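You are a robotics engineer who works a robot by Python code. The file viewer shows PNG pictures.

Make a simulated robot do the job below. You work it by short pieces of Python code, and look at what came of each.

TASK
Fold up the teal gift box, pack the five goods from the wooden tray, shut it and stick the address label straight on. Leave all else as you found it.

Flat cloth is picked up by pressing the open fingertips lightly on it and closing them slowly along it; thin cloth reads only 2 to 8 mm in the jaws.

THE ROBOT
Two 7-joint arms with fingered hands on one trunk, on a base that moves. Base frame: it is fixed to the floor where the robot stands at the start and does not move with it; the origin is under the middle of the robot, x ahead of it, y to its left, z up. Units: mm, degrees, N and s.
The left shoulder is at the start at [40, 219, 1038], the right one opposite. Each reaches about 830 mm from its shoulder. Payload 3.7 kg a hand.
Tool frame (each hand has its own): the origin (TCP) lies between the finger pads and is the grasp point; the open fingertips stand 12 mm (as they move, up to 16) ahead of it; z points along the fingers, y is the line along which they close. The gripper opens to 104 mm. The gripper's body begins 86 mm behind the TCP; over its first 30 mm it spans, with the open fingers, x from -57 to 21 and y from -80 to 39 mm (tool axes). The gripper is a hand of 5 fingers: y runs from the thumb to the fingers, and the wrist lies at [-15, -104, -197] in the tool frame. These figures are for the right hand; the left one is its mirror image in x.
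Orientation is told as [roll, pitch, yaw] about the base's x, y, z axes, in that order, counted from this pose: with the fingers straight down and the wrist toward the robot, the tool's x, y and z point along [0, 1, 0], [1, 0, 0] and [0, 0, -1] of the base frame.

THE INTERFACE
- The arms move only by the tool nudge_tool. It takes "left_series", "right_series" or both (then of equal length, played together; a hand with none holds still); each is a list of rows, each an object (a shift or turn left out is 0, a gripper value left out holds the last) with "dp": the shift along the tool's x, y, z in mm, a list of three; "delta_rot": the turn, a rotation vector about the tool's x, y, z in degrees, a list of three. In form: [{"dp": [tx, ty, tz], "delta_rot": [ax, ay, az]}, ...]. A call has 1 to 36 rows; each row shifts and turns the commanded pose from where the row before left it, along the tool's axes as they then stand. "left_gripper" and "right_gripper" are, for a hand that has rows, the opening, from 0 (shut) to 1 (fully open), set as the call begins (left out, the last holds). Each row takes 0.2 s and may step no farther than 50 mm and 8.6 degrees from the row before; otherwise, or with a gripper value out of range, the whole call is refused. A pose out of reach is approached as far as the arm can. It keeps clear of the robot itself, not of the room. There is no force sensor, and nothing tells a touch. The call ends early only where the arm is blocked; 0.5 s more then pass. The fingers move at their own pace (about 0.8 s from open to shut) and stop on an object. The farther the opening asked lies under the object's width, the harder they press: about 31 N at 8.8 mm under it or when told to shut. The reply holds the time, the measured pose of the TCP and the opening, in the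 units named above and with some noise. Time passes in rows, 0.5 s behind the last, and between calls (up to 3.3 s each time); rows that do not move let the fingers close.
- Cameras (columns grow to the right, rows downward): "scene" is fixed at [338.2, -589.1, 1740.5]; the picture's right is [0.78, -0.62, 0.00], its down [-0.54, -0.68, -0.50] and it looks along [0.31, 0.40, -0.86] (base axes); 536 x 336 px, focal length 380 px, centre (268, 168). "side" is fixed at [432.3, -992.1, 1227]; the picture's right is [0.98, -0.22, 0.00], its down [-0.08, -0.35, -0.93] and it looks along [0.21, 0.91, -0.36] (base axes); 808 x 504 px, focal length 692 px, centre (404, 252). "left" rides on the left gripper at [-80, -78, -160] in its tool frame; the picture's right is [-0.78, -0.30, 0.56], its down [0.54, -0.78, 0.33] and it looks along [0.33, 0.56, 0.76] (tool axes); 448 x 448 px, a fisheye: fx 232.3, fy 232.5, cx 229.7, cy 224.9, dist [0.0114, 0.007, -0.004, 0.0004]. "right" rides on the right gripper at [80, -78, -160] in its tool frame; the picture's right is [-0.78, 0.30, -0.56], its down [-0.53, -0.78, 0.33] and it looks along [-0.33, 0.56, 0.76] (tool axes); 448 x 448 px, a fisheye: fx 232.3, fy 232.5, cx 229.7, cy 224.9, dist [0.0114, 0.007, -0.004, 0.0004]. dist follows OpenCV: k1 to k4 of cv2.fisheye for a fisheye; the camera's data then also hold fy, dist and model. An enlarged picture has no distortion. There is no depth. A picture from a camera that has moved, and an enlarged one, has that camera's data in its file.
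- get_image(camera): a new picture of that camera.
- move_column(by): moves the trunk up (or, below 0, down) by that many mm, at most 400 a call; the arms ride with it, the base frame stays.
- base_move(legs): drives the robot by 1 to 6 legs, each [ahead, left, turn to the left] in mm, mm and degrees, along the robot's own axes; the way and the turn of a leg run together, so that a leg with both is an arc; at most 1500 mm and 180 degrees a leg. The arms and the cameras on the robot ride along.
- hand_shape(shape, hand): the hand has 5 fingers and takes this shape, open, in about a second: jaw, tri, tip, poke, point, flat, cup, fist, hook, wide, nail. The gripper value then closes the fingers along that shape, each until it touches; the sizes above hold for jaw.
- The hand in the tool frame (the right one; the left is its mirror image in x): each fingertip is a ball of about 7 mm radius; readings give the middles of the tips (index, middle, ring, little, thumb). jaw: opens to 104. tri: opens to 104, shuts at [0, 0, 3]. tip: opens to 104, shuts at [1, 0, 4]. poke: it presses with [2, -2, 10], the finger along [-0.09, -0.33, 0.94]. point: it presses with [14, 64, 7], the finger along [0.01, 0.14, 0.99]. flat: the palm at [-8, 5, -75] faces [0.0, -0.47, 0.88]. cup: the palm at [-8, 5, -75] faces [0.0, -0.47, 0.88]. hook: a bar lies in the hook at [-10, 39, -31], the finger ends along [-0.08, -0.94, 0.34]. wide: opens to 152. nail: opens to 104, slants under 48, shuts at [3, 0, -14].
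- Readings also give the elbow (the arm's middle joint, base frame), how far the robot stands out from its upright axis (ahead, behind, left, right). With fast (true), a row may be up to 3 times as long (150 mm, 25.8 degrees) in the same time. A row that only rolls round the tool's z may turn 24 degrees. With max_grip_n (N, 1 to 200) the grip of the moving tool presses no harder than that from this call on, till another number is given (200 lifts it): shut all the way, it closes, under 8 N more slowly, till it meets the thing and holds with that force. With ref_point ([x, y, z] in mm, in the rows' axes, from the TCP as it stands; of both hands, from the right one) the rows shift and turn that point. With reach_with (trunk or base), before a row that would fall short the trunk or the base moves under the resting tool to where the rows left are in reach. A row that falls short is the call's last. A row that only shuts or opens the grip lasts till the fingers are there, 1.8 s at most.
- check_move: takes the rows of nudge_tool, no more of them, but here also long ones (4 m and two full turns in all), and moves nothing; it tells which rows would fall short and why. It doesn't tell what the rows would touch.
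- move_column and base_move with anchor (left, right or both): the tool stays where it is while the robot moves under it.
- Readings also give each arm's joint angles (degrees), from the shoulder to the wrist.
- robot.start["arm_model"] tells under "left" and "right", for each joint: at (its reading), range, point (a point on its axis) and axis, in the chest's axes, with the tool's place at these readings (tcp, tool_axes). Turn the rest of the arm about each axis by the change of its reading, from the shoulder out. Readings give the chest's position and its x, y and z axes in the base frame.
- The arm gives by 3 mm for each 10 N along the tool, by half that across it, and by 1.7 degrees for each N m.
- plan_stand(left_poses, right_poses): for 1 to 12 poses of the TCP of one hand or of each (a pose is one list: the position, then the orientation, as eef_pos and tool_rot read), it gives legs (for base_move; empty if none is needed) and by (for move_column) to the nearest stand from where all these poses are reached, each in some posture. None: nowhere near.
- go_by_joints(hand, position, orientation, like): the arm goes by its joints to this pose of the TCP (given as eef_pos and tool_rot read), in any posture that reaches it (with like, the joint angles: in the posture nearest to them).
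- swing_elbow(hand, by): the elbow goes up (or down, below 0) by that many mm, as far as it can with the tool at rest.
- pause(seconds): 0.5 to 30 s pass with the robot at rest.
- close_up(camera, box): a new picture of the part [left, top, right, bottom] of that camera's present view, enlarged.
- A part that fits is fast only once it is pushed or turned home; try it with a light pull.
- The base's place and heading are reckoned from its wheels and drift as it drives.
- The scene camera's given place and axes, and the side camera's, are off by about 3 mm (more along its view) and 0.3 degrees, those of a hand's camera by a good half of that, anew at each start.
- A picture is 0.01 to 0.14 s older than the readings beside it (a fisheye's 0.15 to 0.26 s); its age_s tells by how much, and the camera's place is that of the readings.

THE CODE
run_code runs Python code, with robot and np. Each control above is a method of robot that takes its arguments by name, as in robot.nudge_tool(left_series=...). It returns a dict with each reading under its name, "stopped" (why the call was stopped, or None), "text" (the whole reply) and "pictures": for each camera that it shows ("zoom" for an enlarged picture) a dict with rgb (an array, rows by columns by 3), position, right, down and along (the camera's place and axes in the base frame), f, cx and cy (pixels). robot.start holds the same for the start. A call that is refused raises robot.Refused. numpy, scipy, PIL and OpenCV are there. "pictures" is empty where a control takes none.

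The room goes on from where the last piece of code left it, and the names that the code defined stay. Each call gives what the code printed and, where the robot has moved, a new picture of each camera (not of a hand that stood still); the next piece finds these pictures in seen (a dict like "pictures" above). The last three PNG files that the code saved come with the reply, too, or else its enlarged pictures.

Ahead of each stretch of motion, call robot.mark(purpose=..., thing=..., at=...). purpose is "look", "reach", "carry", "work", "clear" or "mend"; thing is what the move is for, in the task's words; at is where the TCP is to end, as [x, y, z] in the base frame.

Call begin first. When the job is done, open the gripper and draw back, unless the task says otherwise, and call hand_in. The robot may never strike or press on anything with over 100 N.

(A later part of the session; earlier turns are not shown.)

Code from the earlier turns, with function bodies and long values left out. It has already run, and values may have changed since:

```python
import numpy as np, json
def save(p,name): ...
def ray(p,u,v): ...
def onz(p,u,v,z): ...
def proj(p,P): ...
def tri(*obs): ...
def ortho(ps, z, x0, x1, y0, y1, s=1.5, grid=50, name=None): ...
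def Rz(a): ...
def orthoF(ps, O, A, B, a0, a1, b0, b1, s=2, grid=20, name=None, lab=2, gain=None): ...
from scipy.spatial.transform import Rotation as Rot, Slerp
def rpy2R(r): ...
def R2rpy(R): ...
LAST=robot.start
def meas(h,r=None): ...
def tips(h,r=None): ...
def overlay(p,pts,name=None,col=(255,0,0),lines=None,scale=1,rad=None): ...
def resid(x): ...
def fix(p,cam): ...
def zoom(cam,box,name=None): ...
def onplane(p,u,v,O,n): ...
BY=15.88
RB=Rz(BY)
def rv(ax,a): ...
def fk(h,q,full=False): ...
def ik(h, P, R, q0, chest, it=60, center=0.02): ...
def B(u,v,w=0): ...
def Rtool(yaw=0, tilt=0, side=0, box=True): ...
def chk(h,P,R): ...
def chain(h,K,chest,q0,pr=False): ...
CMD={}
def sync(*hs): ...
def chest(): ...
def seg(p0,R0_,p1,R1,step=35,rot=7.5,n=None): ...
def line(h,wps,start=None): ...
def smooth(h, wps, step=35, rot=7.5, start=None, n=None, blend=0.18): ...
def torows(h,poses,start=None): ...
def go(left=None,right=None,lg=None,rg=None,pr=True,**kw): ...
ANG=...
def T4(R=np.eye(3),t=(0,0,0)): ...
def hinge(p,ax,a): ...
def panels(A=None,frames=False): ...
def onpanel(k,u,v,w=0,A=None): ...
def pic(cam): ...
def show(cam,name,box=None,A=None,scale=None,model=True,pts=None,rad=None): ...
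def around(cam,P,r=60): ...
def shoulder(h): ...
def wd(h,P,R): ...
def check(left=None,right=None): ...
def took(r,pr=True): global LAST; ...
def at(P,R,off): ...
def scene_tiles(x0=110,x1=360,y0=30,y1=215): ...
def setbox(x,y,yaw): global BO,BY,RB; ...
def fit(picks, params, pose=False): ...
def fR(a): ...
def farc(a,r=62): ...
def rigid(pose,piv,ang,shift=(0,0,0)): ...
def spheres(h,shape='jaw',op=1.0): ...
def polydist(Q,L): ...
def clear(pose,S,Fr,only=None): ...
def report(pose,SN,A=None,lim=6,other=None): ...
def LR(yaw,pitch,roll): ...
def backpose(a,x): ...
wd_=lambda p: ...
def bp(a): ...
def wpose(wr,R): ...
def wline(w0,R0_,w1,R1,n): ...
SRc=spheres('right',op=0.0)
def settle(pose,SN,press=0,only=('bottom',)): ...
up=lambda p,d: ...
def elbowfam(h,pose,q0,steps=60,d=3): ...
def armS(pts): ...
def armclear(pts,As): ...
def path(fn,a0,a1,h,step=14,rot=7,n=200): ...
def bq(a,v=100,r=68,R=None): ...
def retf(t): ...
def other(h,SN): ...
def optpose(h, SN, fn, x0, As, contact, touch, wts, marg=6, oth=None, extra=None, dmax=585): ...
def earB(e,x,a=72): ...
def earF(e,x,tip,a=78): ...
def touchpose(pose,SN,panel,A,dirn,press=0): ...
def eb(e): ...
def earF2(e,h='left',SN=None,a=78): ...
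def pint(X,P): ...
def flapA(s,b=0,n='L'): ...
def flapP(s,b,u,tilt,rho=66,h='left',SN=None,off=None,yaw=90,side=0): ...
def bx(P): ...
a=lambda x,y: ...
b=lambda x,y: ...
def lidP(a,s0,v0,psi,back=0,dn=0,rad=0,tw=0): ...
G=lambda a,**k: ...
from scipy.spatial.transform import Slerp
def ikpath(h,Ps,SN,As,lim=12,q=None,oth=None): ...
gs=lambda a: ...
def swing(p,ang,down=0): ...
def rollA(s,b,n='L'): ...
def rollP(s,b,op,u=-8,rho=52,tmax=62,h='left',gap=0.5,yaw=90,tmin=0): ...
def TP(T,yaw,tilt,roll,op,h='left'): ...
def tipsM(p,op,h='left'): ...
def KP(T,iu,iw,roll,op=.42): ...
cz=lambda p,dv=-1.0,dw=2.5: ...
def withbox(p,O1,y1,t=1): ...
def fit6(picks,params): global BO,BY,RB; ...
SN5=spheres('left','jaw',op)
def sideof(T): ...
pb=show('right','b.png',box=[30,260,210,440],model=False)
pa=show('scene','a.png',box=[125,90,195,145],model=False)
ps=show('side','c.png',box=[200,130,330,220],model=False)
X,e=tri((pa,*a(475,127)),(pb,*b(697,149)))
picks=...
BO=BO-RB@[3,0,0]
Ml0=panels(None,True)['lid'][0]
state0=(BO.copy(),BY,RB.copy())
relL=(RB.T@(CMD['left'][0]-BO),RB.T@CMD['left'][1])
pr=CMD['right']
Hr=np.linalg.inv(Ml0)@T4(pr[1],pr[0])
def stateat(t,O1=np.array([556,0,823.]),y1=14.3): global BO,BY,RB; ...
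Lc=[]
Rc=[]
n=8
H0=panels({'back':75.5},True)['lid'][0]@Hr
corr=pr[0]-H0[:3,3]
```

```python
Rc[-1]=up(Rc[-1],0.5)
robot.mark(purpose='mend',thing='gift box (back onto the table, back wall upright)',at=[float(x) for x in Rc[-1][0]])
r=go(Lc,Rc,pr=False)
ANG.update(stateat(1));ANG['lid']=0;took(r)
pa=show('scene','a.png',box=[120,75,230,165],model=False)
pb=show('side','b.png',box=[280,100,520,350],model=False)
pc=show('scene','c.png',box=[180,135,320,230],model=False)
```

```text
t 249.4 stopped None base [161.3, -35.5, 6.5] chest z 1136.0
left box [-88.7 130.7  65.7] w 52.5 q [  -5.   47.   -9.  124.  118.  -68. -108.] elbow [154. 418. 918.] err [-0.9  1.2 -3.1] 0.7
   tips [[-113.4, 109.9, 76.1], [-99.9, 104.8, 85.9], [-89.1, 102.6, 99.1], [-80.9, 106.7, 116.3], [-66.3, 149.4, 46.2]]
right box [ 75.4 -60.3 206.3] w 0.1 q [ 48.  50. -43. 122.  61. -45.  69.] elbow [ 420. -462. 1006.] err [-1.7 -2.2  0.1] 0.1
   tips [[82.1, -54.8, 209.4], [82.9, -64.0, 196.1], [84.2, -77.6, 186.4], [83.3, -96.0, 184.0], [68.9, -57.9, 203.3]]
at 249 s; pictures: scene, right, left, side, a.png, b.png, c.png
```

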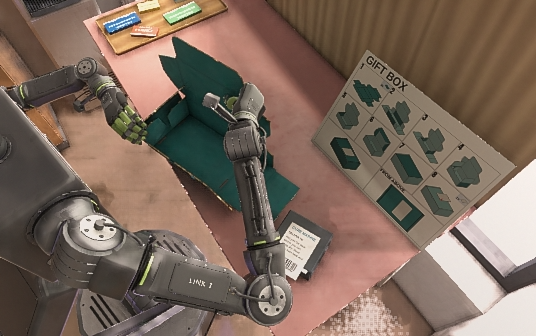

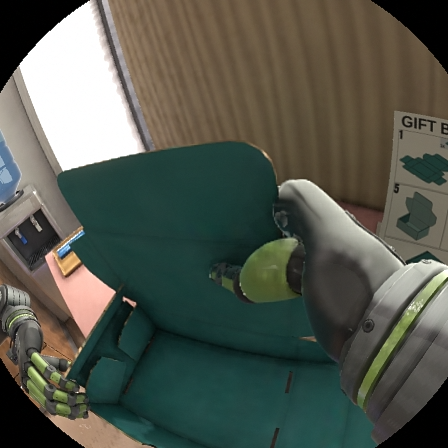

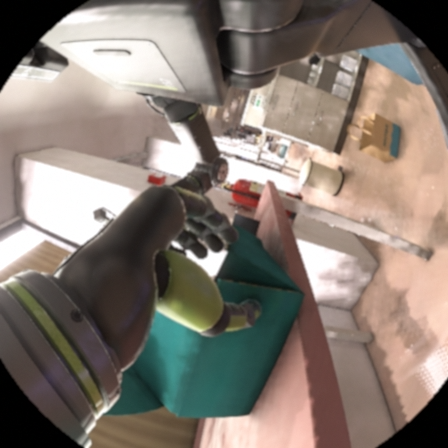

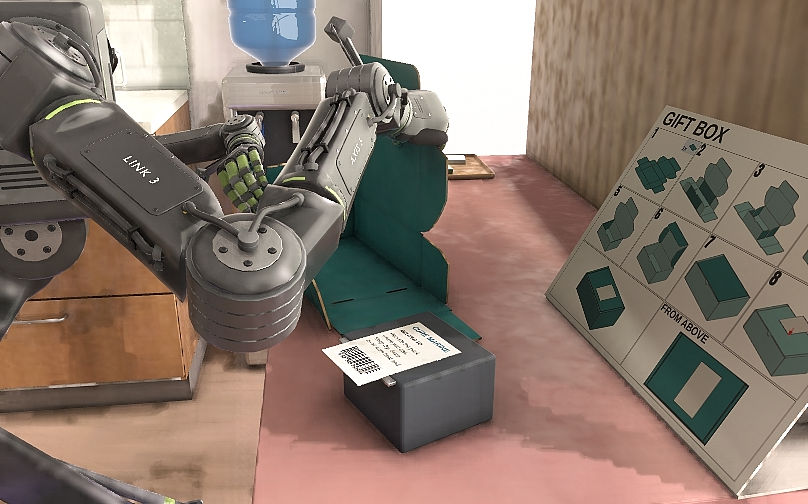

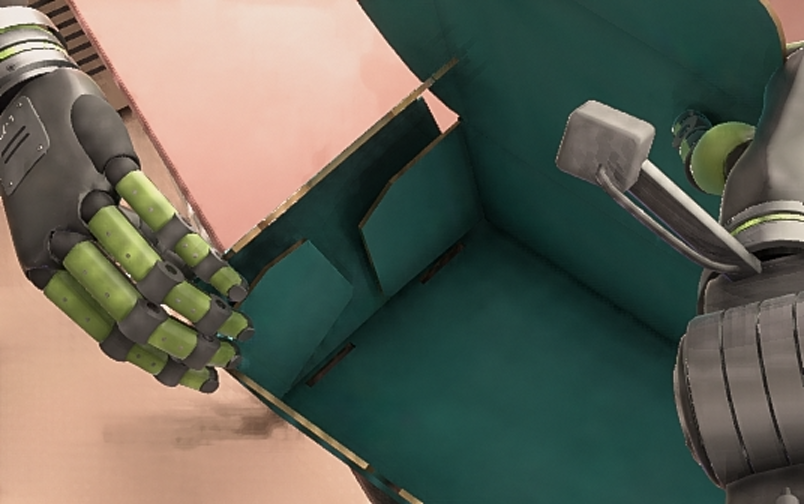

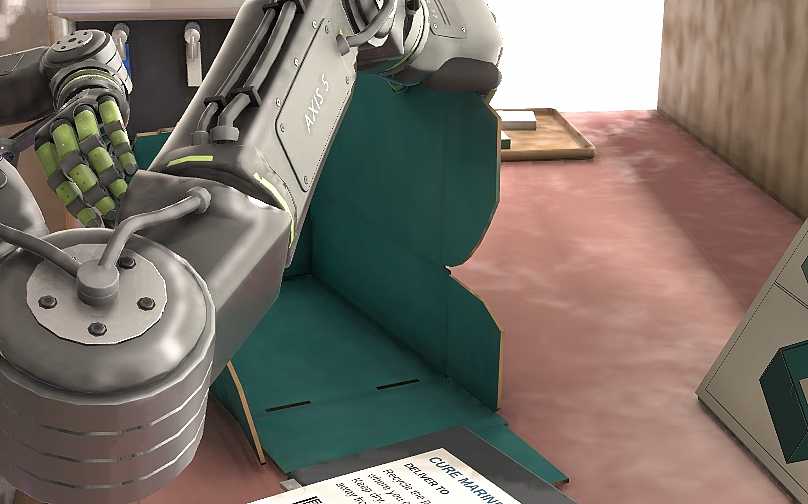

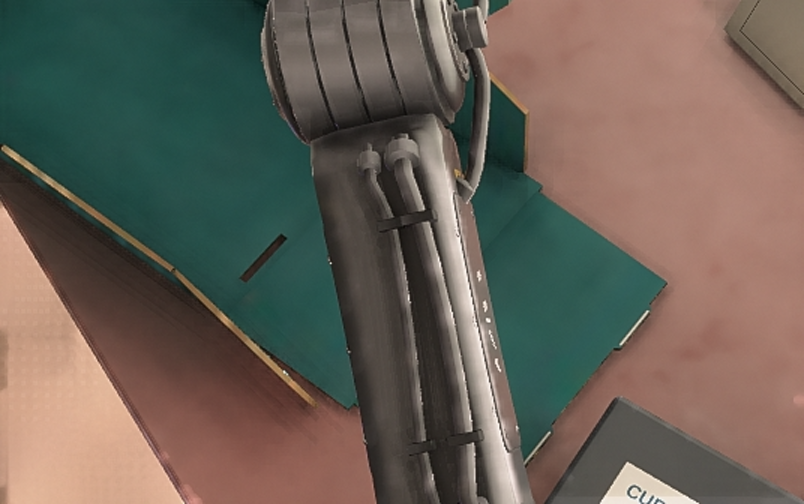

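```python
picks=[(pa,a(464,246),'bottom',(58,119.3,0)),(pa,a(422,281),'bottom',(26,119.3,0)),(pa,a(353,346),'bottom',(-26,119.3,0)),(pa,a(308,385),'bottom',(-58,119.3,0)),
(pc,a(284,236),'bottom',(-26,-119.3,0)),(pc,a(243,281),'bottom',(-58,-119.3,0)),
(pc,a(666,285),'inR',(73,-292,0)),(pc,a(349,408),'sideR',(-80,-206.5,0)),(pc,a(542,187),'sideR',(80,-206.5,0)),
(pa,a(456,61),'inL',(73,292,-1.5)),(pa,a(228,255),'inL',(-73,292,-1.5)),(pa,a(422,97),'sideL',(80,206.5,-3)),
(pa,a(459,122),'ebL',(158,122.3,-1.5)),(pa,a(361,227),'ebL',(142,197,-1.5)),(pa,a(305,241),'efL',(-142,197,-1.5)),
(pc,a(174,270),'front',(-160,-122.3,-1.5)),(pb,(419,380),'bottom',(58,-119.3,0)),(pb,(376,388),'bottom',(26,-119.3,0)),(pb,(310,402),'bottom',(-26,-119.3,0)),(pb,(266,410),'bottom',(-58,-119.3,0)),
(pb,(501,331),'ebR',(142,-197,-1.5)),(pb,(483,302),'ebR',(155,-172,-1.5)),(pb,(451,274),'ebR',(158,-122.3,-1.5)),(pb,(446,266),'lid',(162,-114.5,-1.5)),(pb,(499,202),'dustR',(227,-186,-1.5)),(pb,(499,122),'dustR',(282,-186,-1.5)),(pb,(568,478),'inR',(73,-292,0)),(pb,(508,421),'sideR',(80,-206.5,0))]
fit6(picks,['sideL','in2L','efL','ebL','front','back','lid','dustR'])
took(LAST)
Ml=panels(None,True)['lid'][0];print(((tips('right')-Ml[:3,3])@Ml[:3,:3]).round(1))
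print(report(meas('left'),SN5,None,10))
```

```text
{'sideL': 71.9, 'in2L': 34.6, 'efL': 83.6, 'ebL': 88.3, 'front': 76.4, 'back': 88.6, 'lid': 3.0, 'dustR': -2.2} [ 5.524e+02 -1.800e+00  8.236e+02  1.420e+01 -2.000e-01  0.000e+00] res [1.  0.7 0.3 0.6 1.2 0.6 1.2 0.9 0.7 0.7 2.6 1.4 1.3 0.5 0.8 0.4 0.7 1.2
 0.6 1.1 0.9 1.2 1.1 1.2 0.5 1.8 0.1 0.8]
t 249.4 stopped None base [161.3, -35.5, 6.5] chest z 1136.0
left box [-84.8 131.3  65.4] w 52.5 q [  -5.   47.   -9.  124.  118.  -68. -108.] elbow [154. 418. 918.] err [-0.9  1.2 -3.1] 0.7
   tips [[-109.5, 110.5, 75.8], [-96.0, 105.5, 85.6], [-85.1, 103.2, 98.8], [-76.9, 107.4, 116.0], [-62.6, 150.1, 45.8]]
right box [ 80.1 -59.3 205.5] w 0.1 q [ 48.  50. -43. 122.  61. -45.  69.] elbow [ 420. -462. 1006.] err [-1.7 -2.2  0.1] 0.1
   tips [[86.8, -53.8, 208.6], [87.5, -63.0, 195.3], [88.9, -76.6, 185.6], [87.9, -95.0, 183.2], [73.6, -56.9, 202.5]]
[[288.9 -53.8 -11. ]
 [275.6 -63.  -11.3]
 [265.8 -76.6 -12.4]
 [263.5 -95.  -11.4]
 [283.2 -56.9   2.4]]
i2/front:4 itip/front:2 m2/front:6 mtip/front:0 i2/efL:7 itip/efL:7 t2/sideL:4 ttip/sideL:-1 l1/inL:0 l2/inL:-6 ltip/inL:0
at 249 s; pictures: none, as the robot has not moved
```

```python
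setbox(552.4,-1.8,14.2);ANG.update(lid=1.5,dustR=0,front=76)
A90={'sideL':88.5,'in1L':22,'in2L':34,'efL':90,'ebL':90}
for op in(.42,):
  SN=spheres('left','jaw',op)
  for roll in(50,60,70):
    for T,iu,fr in[((-63,136.5,48),-112,76),((-58,136.5,48),-100,82),((-53,136.5,48),-88.5,90),((-46,136.5,48),-88.5,90)]:
        p,x=KP(T,iu,77.5,roll,op);print(op,roll,x.round(),tipsM(p,op),round(wd_(p)),report(p,SN,{**A90,'front':fr},5))
```

```text
0.42 50 [-154.   34.] [[-111, 118, 77], [-100, 111, 88], [-89, 108, 101], [-80, 114, 118], [-63, 138, 49]] 373 i2/front:5 itip/front:3 mtip/front:2 itip/efL:5 ttip/sideL:1
0.42 50 [-139.   34.] [[-99, 106, 77], [-86, 102, 88], [-76, 102, 101], [-68, 111, 118], [-58, 138, 49]] 334 i2/front:3 itip/front:-0 mtip/front:1 ttip/sideL:1 r2/inL:-2 rtip/inL:-8
0.42 50 [-128.   34.] [[-88, 99, 77], [-75, 98, 88], [-64, 99, 101], [-58, 109, 118], [-54, 138, 49]] 309 i2/front:3 itip/front:-0 mtip/front:0 ttip/sideL:1 m2/inL:0 r2/inL:-6 rtip/inL:-6
0.42 50 [-140.   34.] [[-88, 107, 77], [-75, 103, 88], [-64, 102, 101], [-56, 111, 118], [-46, 138, 49]] 346 i2/front:2 itip/front:-0 mtip/front:0 ttip/sideL:1 m2/inL:-3 mtip/inL:2 r2/inL:-3 rtip/inL:-8
0.42 60 [-155.   35.] [[-111, 118, 77], [-100, 114, 89], [-90, 113, 103], [-82, 123, 120], [-63, 138, 49]] 372 itip/front:3 mtip/front:3 itip/efL:5 ttip/sideL:1
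0.42 60 [-140.   35.] [[-99, 106, 77], [-87, 104, 89], [-78, 106, 103], [-72, 118, 120], [-58, 138, 49]] 333 i2/front:3 itip/front:-0 mtip/front:2 ttip/sideL:1 r2/inL:3 rtip/inL:-5
0.42 60 [-129.   35.] [[-88, 99, 77], [-76, 100, 89], [-67, 103, 103], [-64, 116, 120], [-54, 138, 49]] 308 i2/front:4 itip/front:-0 mtip/front:1 ttip/sideL:1 m2/inL:-0 mtip/inL:3 r2/inL:-2 rtip/inL:-7
0.42 60 [-141.   35.] [[-88, 107, 77], [-76, 105, 89], [-66, 107, 103], [-61, 118, 120], [-46, 138, 49]] 344 i2/front:3 itip/front:-0 mtip/front:1 ttip/sideL:1 m2/inL:-3 mtip/inL:-0 r2/inL:1 rtip/inL:-5
0.42 70 [-156.   35.] [[-111, 118, 77], [-100, 116, 90], [-91, 118, 104], [-85, 131, 120], [-63, 138, 48]] 375 itip/front:3 mtip/front:4 itip/efL:5 ttip/sideL:2
0.42 70 [-141.   35.] [[-99, 106, 77], [-88, 107, 90], [-80, 111, 104], [-77, 125, 120], [-59, 138, 48]] 337 i2/front:4 itip/front:0 mtip/front:3 ttip/sideL:1 rtip/inL:-0
0.42 70 [-130.   35.] [[-88, 99, 77], [-77, 102, 90], [-70, 107, 104], [-70, 122, 120], [-54, 138, 48]] 314 i2/front:5 itip/front:-0 mtip/front:2 ttip/sideL:1 m2/inL:1 mtip/inL:1 r2/inL:1 rtip/inL:-4
0.42 70 [-142.   35.] [[-88, 107, 77], [-77, 107, 90], [-69, 111, 104], [-65, 125, 120], [-47, 138, 48]] 347 i2/front:3 itip/front:-0 mtip/front:2 ttip/sideL:1 m2/inL:-2 mtip/inL:-2 r2/inL:4 rtip/inL:-2
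at 249 s; pictures: none, as the robot has not moved
```

```python
op=.62;SN=spheres('left','jaw',op)
def FA(s,b,fr=76): return {'sideL':s,'in1L':b*.4,'in2L':b*.6,'efL':88,'ebL':88,'front':fr}
W=[('w1',(CMD['left'][0]+RB@[-9,24,2],CMD['left'][1]),FA(55,56)),
   ('w2',TP((-76,212,52),-134,46,32,op),FA(50,56)),
   ('w3',TP((-72,214,50),-112,60,11,op),FA(50,56)),
   ('w4',TP((-71,178,48),-110,60,11,op),FA(52,74)),
   ('w5',TP((-71,152,47),-110,54,11,op),FA(72,72)),
   ('w6',TP((-71,137,46),-110,42,11,op),FA(88,72))]
for k,T,iu,iw,roll,A in[('w7',(-71,136.5,45),-103,89,11,FA(88.5,84)),('d0',(-71,136.5,45),-103,82.3,11,FA(88.5,90)),('d1',(-68,136.5,45),-100.3,83,3,FA(88.5,96,78)),('d2',(-65.5,136.5,45),-97.5,83.5,-5,FA(88.5,100,80)),('d3',(-62,136.5,45),-93.4,84.2,-10,FA(88.5,102,83)),('d4',(-55,136.5,45),-85,85,-13,FA(88.5,103,89))]:
    p,x=KP(T,iu,iw,roll,op);W.append((k,p,A));print(k,x.round())
for k,p,A in W: print(k,tipsM(p,op),round(wd_(p)),report(p,SN,A,5))
WP={k:p for k,p,A in W}
La=smooth('left',[cz(WP[k]) for k in('w1','w2','w3','w4','w5','w6','w7')],step=17,rot=7)
print(len(La));check(La+[WP[k] for k in('d0','d2','d4')])
for p in La[:10]:print(tipsM(p,op),report(p,SN,FA(50,56),4))
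```

```text
w7 [-113.   34.]
d0 [-111.   28.]
d1 [-112.   28.]
d2 [-111.   28.]
d3 [-111.   28.]
d4 [-110.   28.]
w1 [[-121, 130, 85], [-108, 124, 94], [-97, 122, 107], [-88, 130, 126], [-68, 177, 49]] 315 ttip/sideL:3 l1/inL:3 l2/inL:5
w2 [[-120, 175, 107], [-105, 169, 113], [-91, 166, 122], [-76, 175, 137], [-76, 213, 53]] 367 
w3 [[-93, 179, 119], [-76, 175, 120], [-60, 174, 124], [-43, 186, 133], [-72, 215, 51]] 394 mtip/inL:2 rtip/inL:2
w4 [[-90, 142, 117], [-74, 139, 118], [-57, 139, 122], [-41, 151, 131], [-71, 179, 49]] 381 ttip/sideL:2 ttip/stripL:5 m2/inL:-3 mtip/inL:-8 r2/inL:-1 rtip/inL:-8
w5 [[-93, 110, 111], [-76, 106, 113], [-60, 106, 118], [-44, 117, 128], [-71, 153, 48]] 360 ttip/sideL:2 m2/inL:-2 mtip/inL:-7 r2/inL:2 rtip/inL:-6
w6 [[-97, 83, 99], [-81, 79, 101], [-65, 78, 107], [-49, 86, 120], [-71, 138, 47]] 330 ttip/sideL:1 m2/inL:1 mtip/inL:-2 r2/inL:2 rtip/inL:-5
w7 [[-102, 77, 89], [-86, 72, 91], [-70, 69, 97], [-55, 75, 112], [-71, 137, 46]] 318 itip/front:3 ttip/efL:4 ttip/sideL:1 mtip/inL:3 r2/inL:3 rtip/inL:-4
d0 [[-102, 73, 82], [-86, 68, 84], [-71, 65, 91], [-56, 70, 107], [-71, 137, 46]] 304 i2/front:2 itip/front:-3 ttip/efL:4 ttip/sideL:1 mtip/inL:3 r2/inL:3 rtip/inL:-4
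d1 [[-99, 74, 83], [-83, 68, 83], [-68, 63, 88], [-51, 66, 102], [-68, 137, 46]] 331 i2/front:2 itip/front:-3 mtip/front:4 ttip/efL:4 ttip/sideL:1 mtip/inL:1 rtip/inL:-1
d2 [[-96, 74, 83], [-81, 67, 81], [-65, 61, 84], [-47, 62, 97], [-65, 137, 46]] 358 i2/front:2 itip/front:-3 mtip/front:3 ttip/efL:4 t2/sideL:5 ttip/sideL:1 mtip/inL:-0 rtip/inL:-0
d3 [[-92, 74, 84], [-77, 66, 81], [-62, 60, 82], [-43, 60, 93], [-61, 137, 46]] 377 i2/front:2 itip/front:-3 mtip/front:3 ttip/efL:4 t2/sideL:4 ttip/sideL:1 mtip/inL:-2 rtip/inL:0
d4 [[-84, 74, 85], [-69, 66, 81], [-53, 59, 81], [-34, 60, 92], [-54, 137, 46]] 391 i2/front:2 itip/front:-3 mtip/front:2 ttip/efL:4 t2/sideL:4 ttip/sideL:1 itip/inL:5 mtip/inL:-1 rtip/inL:1
14
check 17 rows: ok
[[-119, 121, 86], [-106, 116, 95], [-95, 113, 108], [-86, 122, 126], [-66, 168, 50]] t1/sideL:3 t2/sideL:-8 ttip/sideL:-10 t1/stripL:-1 t2/stripL:-6 l0/inL:3 t1/inL:-1 t2/inL:-4
[[-122, 138, 92], [-108, 132, 100], [-96, 130, 112], [-87, 138, 130], [-70, 183, 52]] t2/sideL:3 ttip/sideL:0 t2/stripL:3 ttip/stripL:1 l1/inL:1
[[-122, 158, 101], [-108, 152, 108], [-95, 150, 119], [-83, 159, 136], [-73, 200, 54]] l2/inL:-0 ltip/inL:0
[[-120, 172, 109], [-105, 167, 115], [-91, 164, 124], [-77, 173, 139], [-76, 212, 56]] 
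[[-114, 177, 114], [-98, 171, 119], [-83, 169, 127], [-68, 179, 139], [-76, 215, 55]] rtip/inL:3
[[-103, 178, 118], [-87, 173, 121], [-71, 172, 127], [-55, 183, 138], [-74, 216, 54]] rtip/inL:1
[[-93, 178, 121], [-76, 174, 122], [-60, 173, 127], [-43, 185, 135], [-72, 214, 53]] mtip/inL:1 rtip/inL:2
[[-90, 166, 120], [-74, 162, 122], [-57, 161, 126], [-40, 173, 135], [-70, 202, 53]] ltip/inL:4 m2/inL:-6 mtip/inL:-7 r2/inL:-4 rtip/inL:-8
[[-90, 144, 119], [-74, 141, 121], [-57, 141, 125], [-41, 153, 134], [-71, 182, 52]] t2/sideL:3 ttip/sideL:-1 t2/stripL:3 ttip/stripL:0 l1/inL:1 l2/inL:-9 ltip/inL:-2 m1/inL:-7 m2/inL:1 r1/inL:-10 r2/inL:-2
[[-91, 126, 117], [-75, 122, 118], [-58, 122, 123], [-42, 133, 132], [-71, 166, 51]] t1/sideL:3 t2/sideL:-10 ttip/sideL:-8 t1/stripL:-0 t2/stripL:-6 l1/inL:-9 l2/inL:4 m0/inL:2 m1/inL:4 r0/inL:1 r1/inL:-3 t1/inL:-0 t2/inL:-4
at 249 s; pictures: scene, side
```

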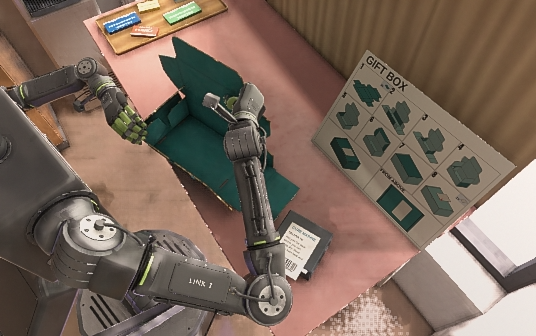

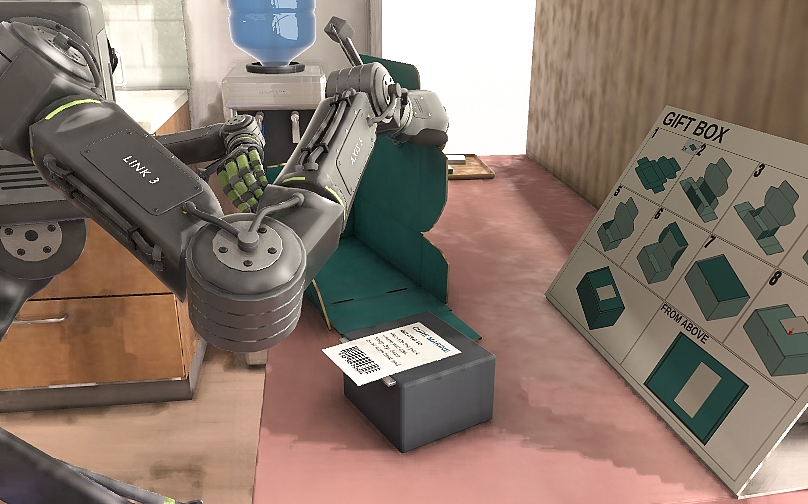

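```python
WP['w1']=(CMD['left'][0]+RB@[-10,26,0],CMD['left'][1])
WP['w2']=TP((-79,224,52),-136,44,35,op);WP['w3']=TP((-72,228,50),-112,60,11,op)
La=smooth('left',[cz(WP[k]) for k in('w1','w2','w3','w4','w5','w6','w7')],step=18,rot=7)
for p in La[:8]:print(tipsM(p,op),report(p,SN,FA(48,54),4))
Rh=[up(CMD['right'],-1.2),up(CMD['right'],-2.6)]
robot.mark(purpose='mend',thing='left side wall of the gift box (fold in again, index over the front wall)',at=[float(x) for x in La[-1][0]])
r=go(La,Rh,lg=op)
ANG.update(FA(88,84))
pa=show('scene','a.png',box=[120,90,220,165]);pb=show('right','b.png',box=[30,270,200,440],model=False);pc=show('left','c.png',box=[150,150,370,370],model=False)
```

```text
[[-119, 121, 84], [-106, 116, 94], [-95, 113, 106], [-86, 122, 125], [-66, 168, 48]] t1/sideL:1 t2/sideL:-10 ttip/sideL:-9 t1/stripL:-3 t2/stripL:-7 l0/inL:4 t1/inL:-3 t2/inL:-5
[[-123, 138, 88], [-110, 133, 97], [-98, 130, 109], [-89, 139, 127], [-71, 184, 50]] t2/sideL:2 ttip/sideL:-0 t2/stripL:2 ttip/stripL:1 l1/inL:4 t2/inL:4
[[-126, 159, 95], [-112, 153, 104], [-99, 151, 115], [-88, 160, 132], [-75, 202, 52]] l2/inL:3
[[-126, 177, 103], [-112, 172, 111], [-99, 169, 121], [-86, 178, 137], [-78, 218, 55]] 
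[[-124, 187, 109], [-109, 181, 115], [-95, 179, 125], [-81, 188, 139], [-79, 225, 55]] 
[[-115, 190, 114], [-100, 185, 119], [-85, 183, 127], [-70, 193, 139], [-78, 229, 55]] 
[[-104, 192, 118], [-88, 187, 121], [-72, 186, 127], [-56, 197, 138], [-74, 230, 54]] 
[[-94, 192, 121], [-77, 188, 122], [-61, 187, 127], [-44, 198, 136], [-72, 229, 53]] 
t 253.1 stopped None base [161.3, -35.5, 6.5] chest z 1136.2
left box [-84.7 108.6  71.7] w 64.5 q [ 13.  53. -26. 125. 115. -60. -73.] elbow [210. 445. 949.] err [-1.   1.8 -1.3] 0.4
   tips [[-102.6, 78.8, 89.1], [-87.1, 73.9, 91.5], [-72.2, 70.7, 98.2], [-56.5, 70.9, 111.9], [-72.0, 137.2, 46.9]]
right box [ 79.9 -58.4 206.3] w 0.1 q [ 48.  50. -43. 122.  61. -45.  69.] elbow [ 420. -462. 1006.] err [-1.2 -1.2  2.7] 0.3
   tips [[88.1, -52.2, 208.6], [89.5, -62.6, 196.5], [88.7, -75.7, 186.3], [87.3, -95.0, 182.6], [73.4, -56.0, 203.3]]
at 253 s; pictures: scene, left, side, a.png, b.png, c.png
```

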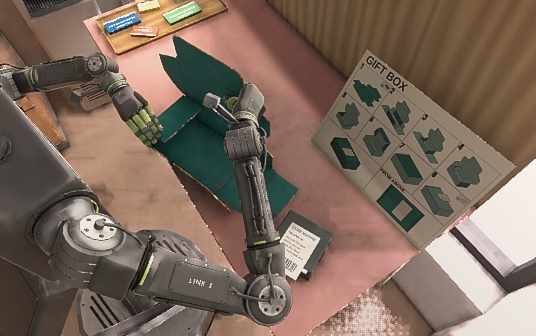

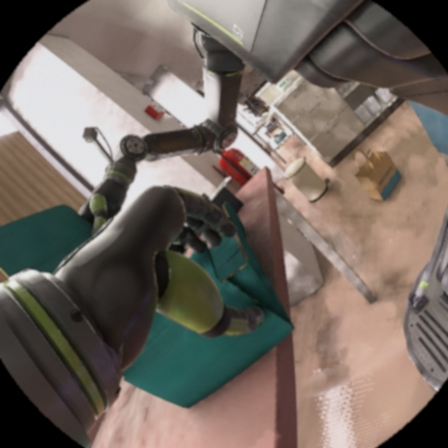

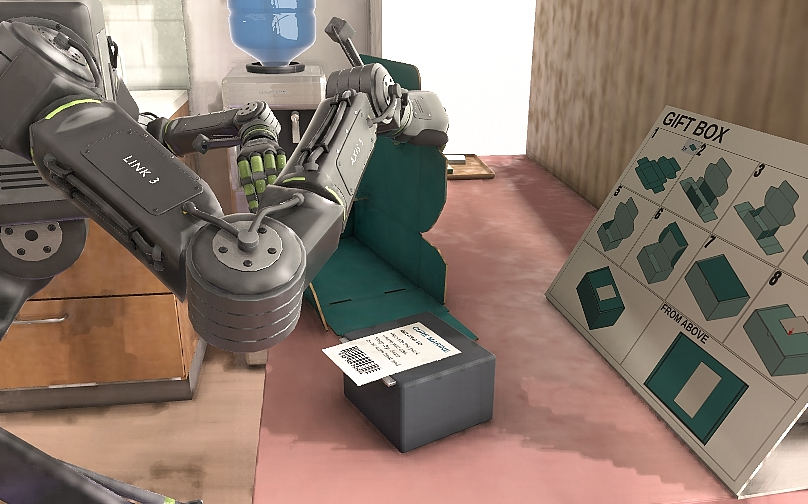

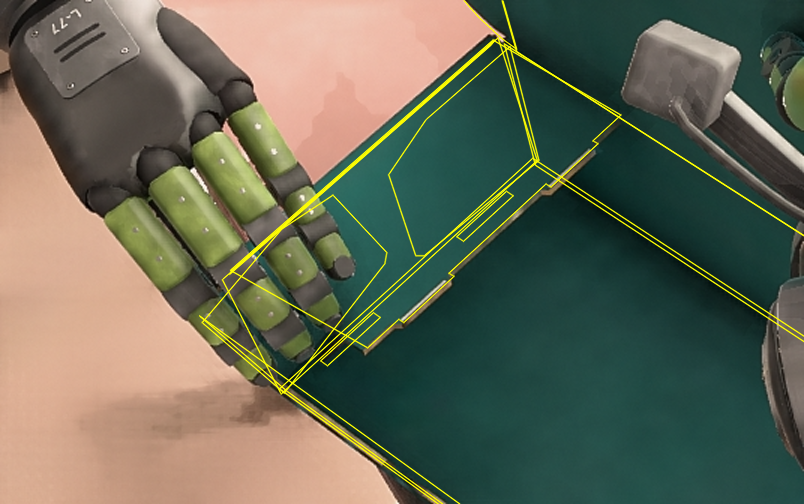

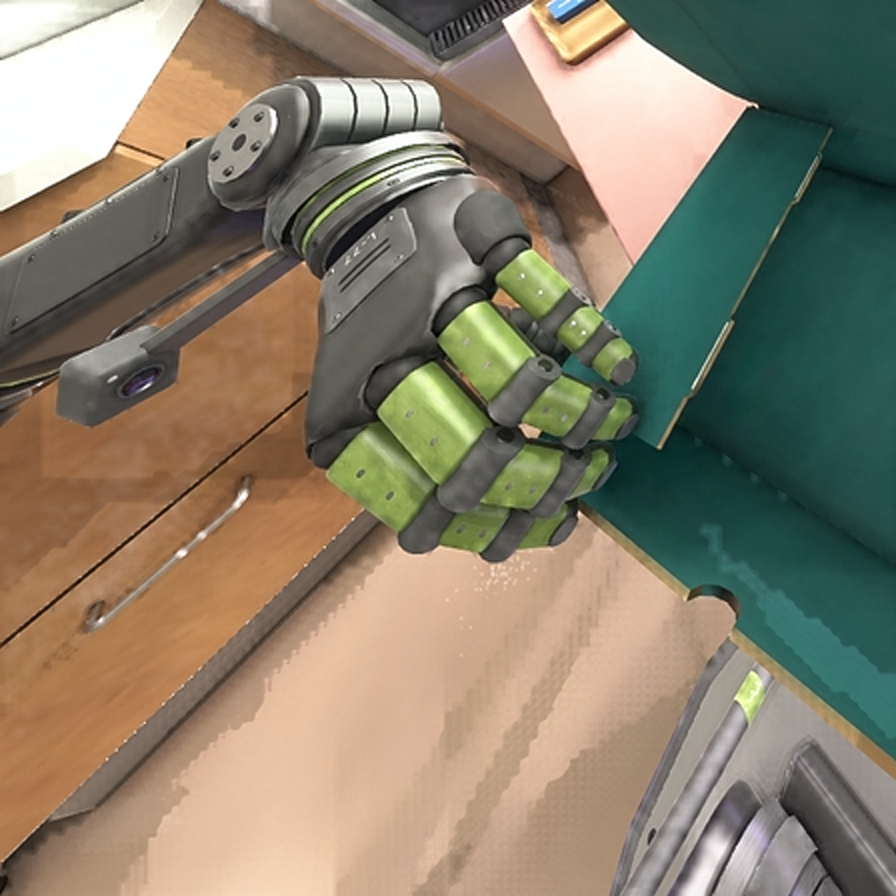

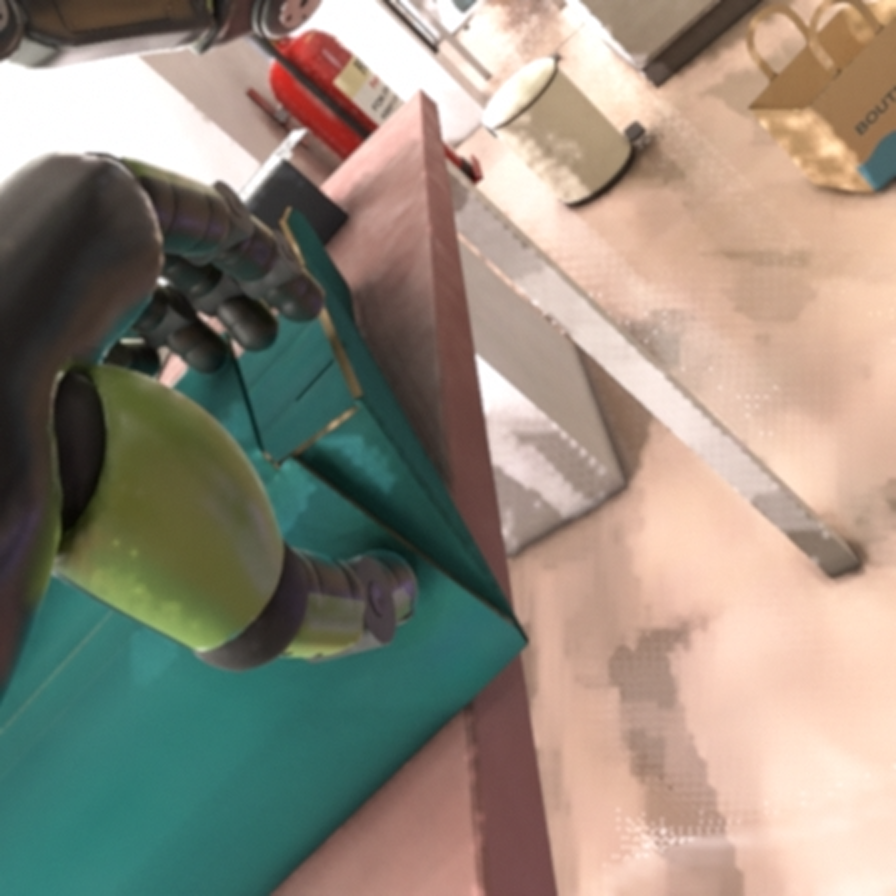

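```python
X,e=tri((pc,*b(358,398)),(pb,*b(568,484)));
pd=show('scene','a.png',box=[180,135,320,230],model=False)
Fr=panels(None,True)
for k,L,p_,uv in[('front',(-160,122.3,-1.5),pc,b(358,398)),('sideL',(-80,206.5,-3),pc,b(294,461)),('sideL',(-80,125,-3),pc,b(526,641)),('inL',(-76,212.5,-3),pc,b(277,467)),('inL',(-73,292,-1.5),pa,a(366,352)),('inL',(-73,292,-1.5),pb,b(659,447))]:
    P=(Fr[k][0]@[*L,1])[:3];o,d=ray(p_,*uv);Q=o+d*((P-o)@d);print(k,L,'model',bx(P),'nearest on ray',(RB.T@(Q-BO)).round(1))
# where do rays through the front wall's top edge meet w=77.1?
for p_,uv in[(pa,a(330,424)),(pa,a(420,488)),(pb,b(640,553)),(pb,b(600,518)),(pb,b(850,731)),(pc,b(335,345)),(pc,b(350,382))]:
    o,d=ray(p_,*uv);print((RB.T@(o+d*(823+77.1-o[2])/d[2]-BO)).round(1))
```

```text
front (-160, 122.3, -1.5) model [-99. 122.  77.] nearest on ray [-98.4 124.   73.4]
sideL (-80, 206.5, -3) model [-80. 129.  80.] nearest on ray [-78.8 130.7  77.7]
sideL (-80, 125, -3) model [-80. 126.  -2.] nearest on ray [-77.  130.4  -4.5]
inL (-76, 212.5, -3) model [-76. 125.  87.] nearest on ray [-74.6 128.7  78.9]
inL (-73, 292, -1.5) model [-73.  46.  96.] nearest on ray [-74.7  44.7  94.7]
inL (-73, 292, -1.5) model [-73.  46.  96.] nearest on ray [-72.   46.2  96.1]
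[-101.5   43.4   77.1]
[-101.1   -5.4   77.1]
[-99.6  43.2  77.1]
[-99.1  69.2  77.1]
[-100.8  -57.8   77.1]
[-100.7   97.9   77.1]
[-99.9 122.6  77.1]
at 253 s; pictures: a.png
```

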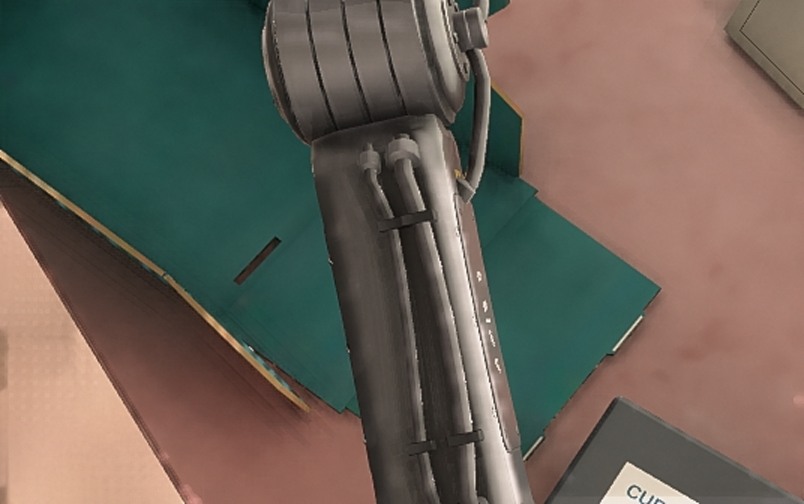

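```python
setbox(*(BO+RB@[-1.5,0,0])[:2],14.0)
DD=[((-70,136.5,45),-102.5,82.3,11),((-68,136.5,45),-100.3,82.8,4),((-65.5,136.5,45),-97.5,83.3,-3),((-62,136.5,45),-93.4,84,-9),((-58,136.5,45),-89,84.6,-12),((-54.5,136.5,45),-84.6,85,-13)]
cc=lambda p:(p[0]+RB@[1,-1.5,0.3],p[1])
D=[cc(KP(*d,op)[0]) for d in DD]
Ld=line('left',[(*D[0],4)])+[D[0]]+D[1:4]
robot.mark(purpose='work',thing='front wall of the gift box (upright, ear under the fold)',at=[float(x) for x in D[-1][0]])
r=go(Ld)
p,R=meas('left');print('tips in tool',((tips('left')-p)@R).round(1).tolist())
ANG.update(FA(88.5,100,83))
pa=show('scene','a.png',box=[120,90,220,165]);pc=show('left','c.png',box=[150,150,370,370],model=False)
```

```text
t 254.8 stopped None base [161.3, -35.5, 6.5] chest z 1136.2
left box [-73.2 103.7  68.2] w 65.6 q [ 31.  45. -38. 113. 115. -77. -58.] elbow [285. 419. 945.] err [-0.7  0.3  0.5] 0.8
   tips [[-91.9, 73.3, 83.8], [-77.2, 65.4, 83.4], [-63.2, 57.9, 85.1], [-44.0, 55.0, 92.9], [-61.4, 135.0, 46.6]]
right box [ 81.4 -58.2 206.3] w 0.1 q [ 48.  50. -43. 122.  61. -45.  69.] elbow [ 420. -462. 1006.] err [-1.5 -1.3  2.7] 0.3
   tips [[89.6, -51.9, 208.6], [91.0, -62.3, 196.5], [90.2, -75.4, 186.3], [88.9, -94.7, 182.6], [74.9, -55.8, 203.3]]
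tips in tool [[-5.6, 38.3, 3.7], [11.0, 39.8, 2.6], [26.5, 42.2, -0.3], [43.9, 42.0, -11.9], [-0.1, -39.8, 3.2]]
at 255 s; pictures: scene, left, side, a.png, c.png
```

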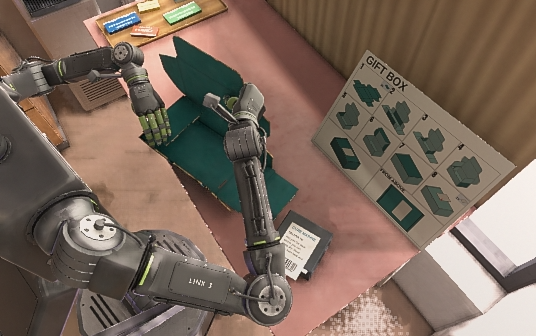

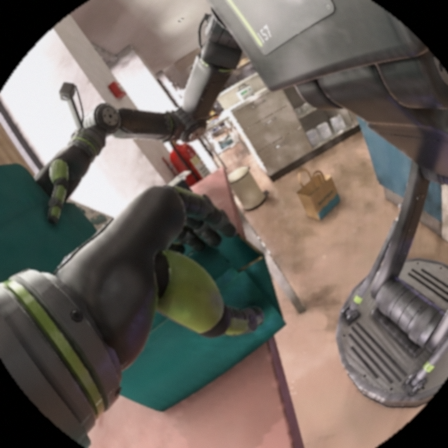

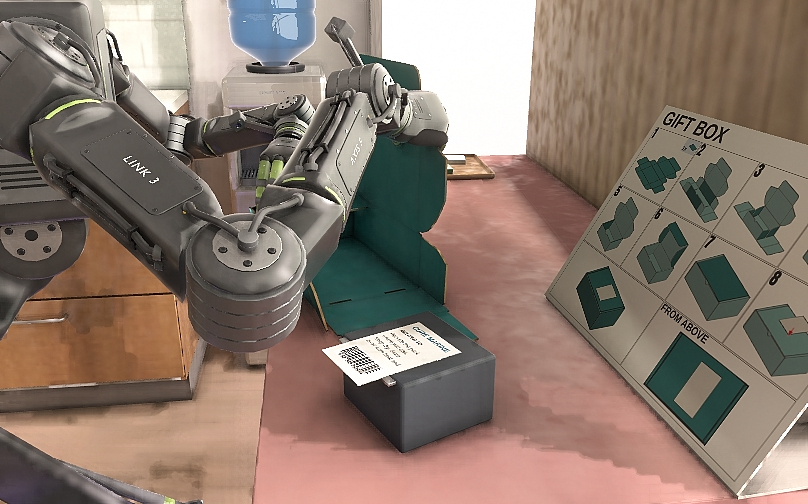

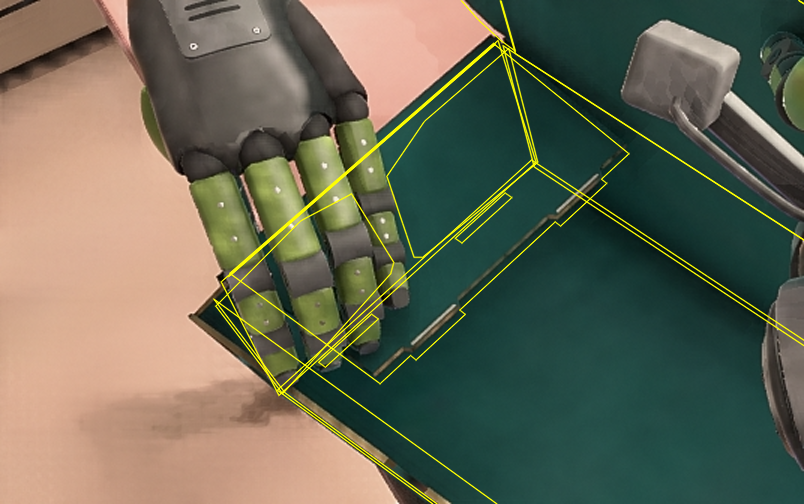

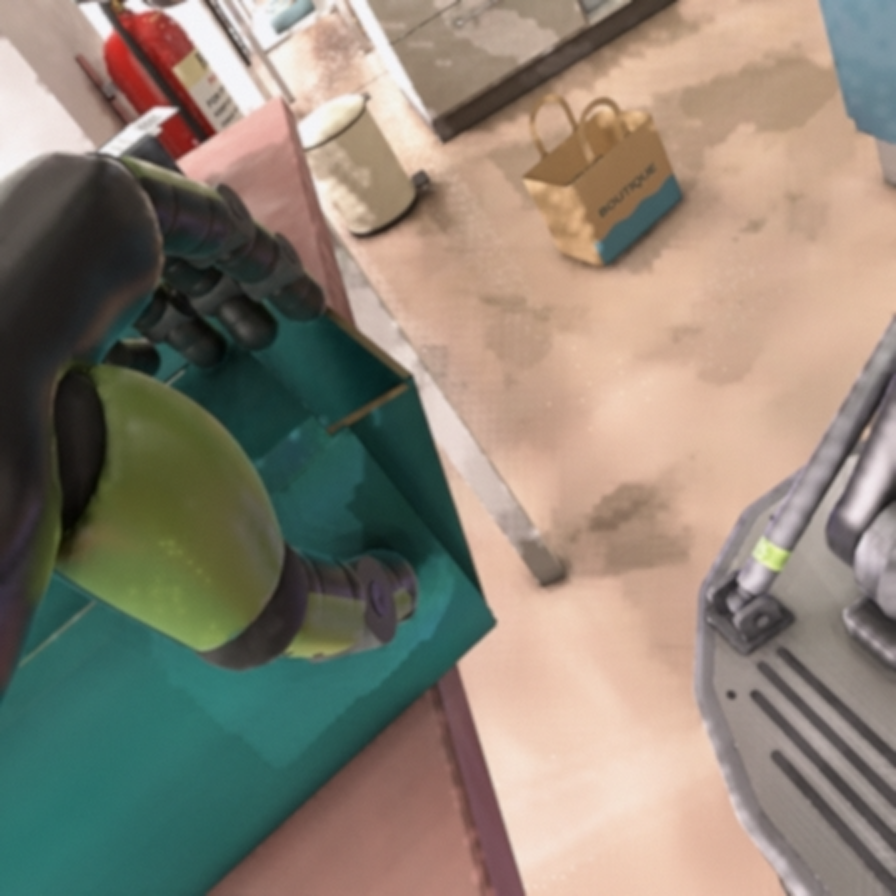

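```python
pa=show('scene','a.png',box=[130,112,170,142],model=False);pb=show('right','b.png',box=[50,370,128,448],model=False);pc=show('left','c.png',box=[200,205,290,295],model=False)
```

```text
at 255 s; pictures: a.png, b.png, c.png
```

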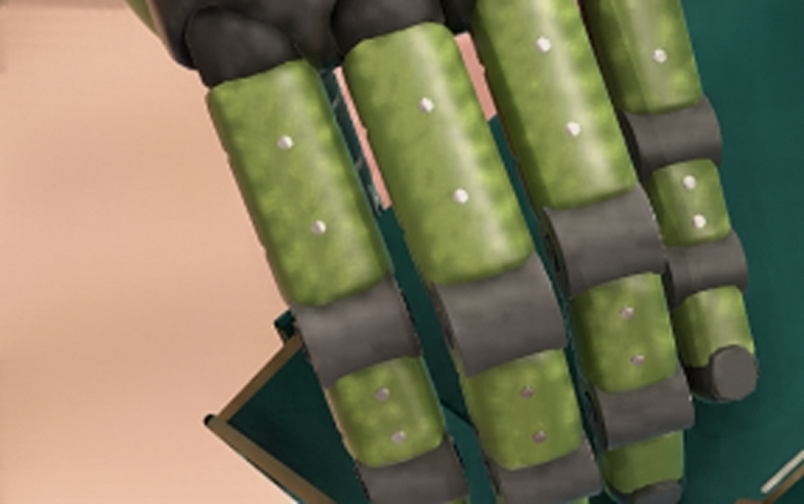

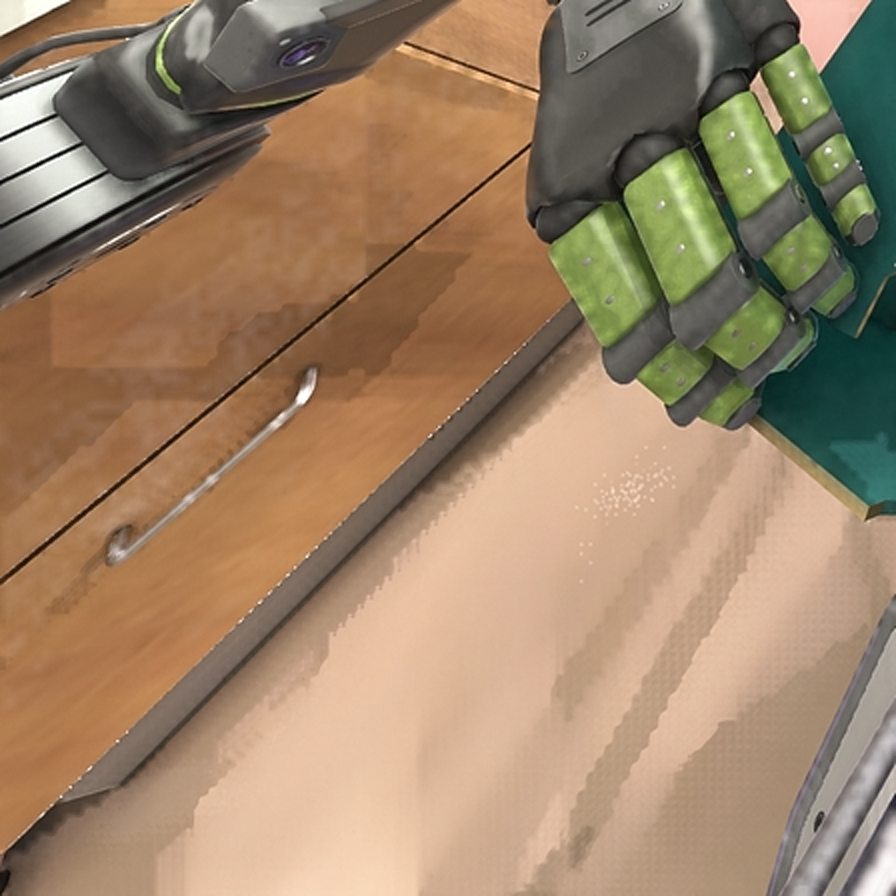

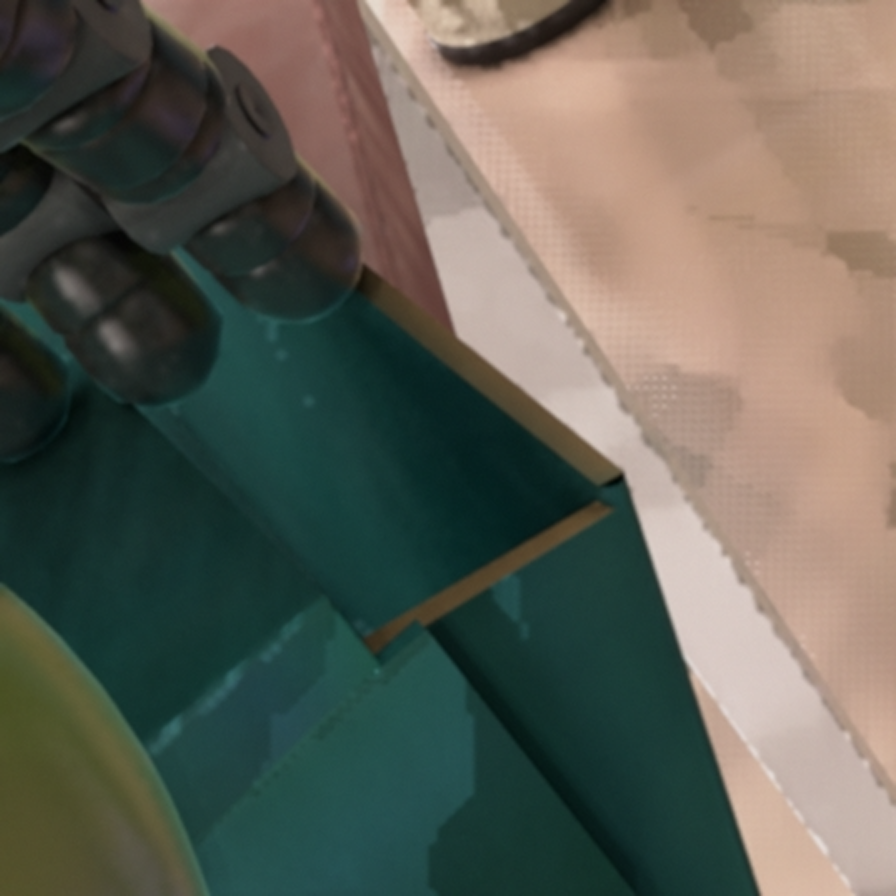

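```python
f=lambda X:(RB.T@(X-BO)).round(1)
X,e=tri((pa,*a(213,423)),(pc,*b(611,478)));print('front top corner',f(X),e)
X,e=tri((pa,*a(279,324)),(pc,*b(426,628)));print('outer wall top front corner',f(X),e)
def onb(p_,uv,ax,val):
    o,d=ray(p_,*uv);o=RB.T@(o-BO);d=RB.T@d;return (o+d*(val-o[ax])/d[ax]).round(1)
print('strip',onb(pc,b(382,668),0,-76),onb(pc,b(322,598),0,-76),'outer',onb(pc,b(426,628),0,-80),onb(pc,b(415,622),0,-80))
print('ear top',onb(pc,b(604,506),1,122.3),onb(pc,b(372,642),1,121))
print('index tip px',proj(pc,tips('left')[0])*2 if hasattr(proj(pc,tips('left')[0]),'shape') else proj(pc,tips('left')[0]), proj(pc,tips('left')[1]))
print(f(pc['position']))
```

```text
front top corner [-97.5 126.7  73.8] [0.4, 0.4]
outer wall top front corner [-78.7 130.3  77.1] [0.5, 0.5]
strip [-76.   12.9 -12.9] [-76.  -22.2 -21.9] outer [-80.  109.8  61.4] [-80.   99.6  55. ]
ear top [-96.8 122.3  68.6] [-75.4 121.   72.4]
index tip px [[247.62295131 230.412025  ]] [[ 54.55545011 151.44400334]]
[-73.1 264.5 179.5]
at 255 s; pictures: none, as the robot has not moved
```

```python
DD=[((-65,136.5,47),-96,88,2),((-70,136.5,47),-102,87,14),((-70,136.5,44),-102,82,17),((-70,136.5,42),-102,78.5,18),((-70,136.5,42),-102,78.5,18),((-67.5,136.5,42),-99,79,17),((-65,136.5,42),-95.8,79.5,16)]
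D=[cc(KP(*d,op)[0]) for d in DD]
Ld=line('left',[(*p,8,7) for p in D[:4]])+D[4:]
print(len(Ld),[tipsM(p,op) for p in D[3::3]])
r=go(Ld)
p,R=meas('left');print('tips in tool',((tips('left')-p)@R).round(1).tolist())
ANG.update(FA(88.5,88,80))
pa=show('scene','a.png',box=[120,90,220,165]);pc=show('left','c.png',box=[180,185,310,315],model=False)
```

```text
9 [[[-100, 71, 79], [-84, 67, 83], [-69, 65, 91], [-57, 72, 108], [-69, 136, 44]], [[-94, 71, 80], [-78, 67, 83], [-63, 65, 91], [-50, 71, 108], [-64, 136, 44]]]
t 257.2 stopped None base [161.2, -35.5, 6.5] chest z 1136.5
left box [-79.8 106.5  66.6] w 67.7 q [ 12.  56. -27. 130. 106. -53. -70.] elbow [203. 449. 957.] err [-3.2  2.5  1.6] 0.9
   tips [[-97.9, 71.8, 81.4], [-80.7, 70.0, 84.7], [-65.9, 68.3, 92.6], [-52.7, 69.3, 107.9], [-67.6, 137.4, 44.0]]
right box [ 80.4 -57.7 206.2] w 0.1 q [ 48.  50. -43. 122.  61. -45.  69.] elbow [ 420. -463. 1005.] err [-2.5 -0.8  2.6] 0.3
   tips [[88.5, -51.5, 208.5], [89.9, -61.8, 196.4], [89.2, -75.0, 186.2], [87.8, -94.3, 182.5], [73.8, -55.3, 203.2]]
tips in tool [[-5.9, 41.2, 4.7], [11.6, 38.9, 4.5], [27.9, 39.5, 0.2], [43.9, 42.0, -11.9], [-0.7, -40.0, 3.4]]
at 257 s; pictures: scene, left, side, a.png, c.png
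```

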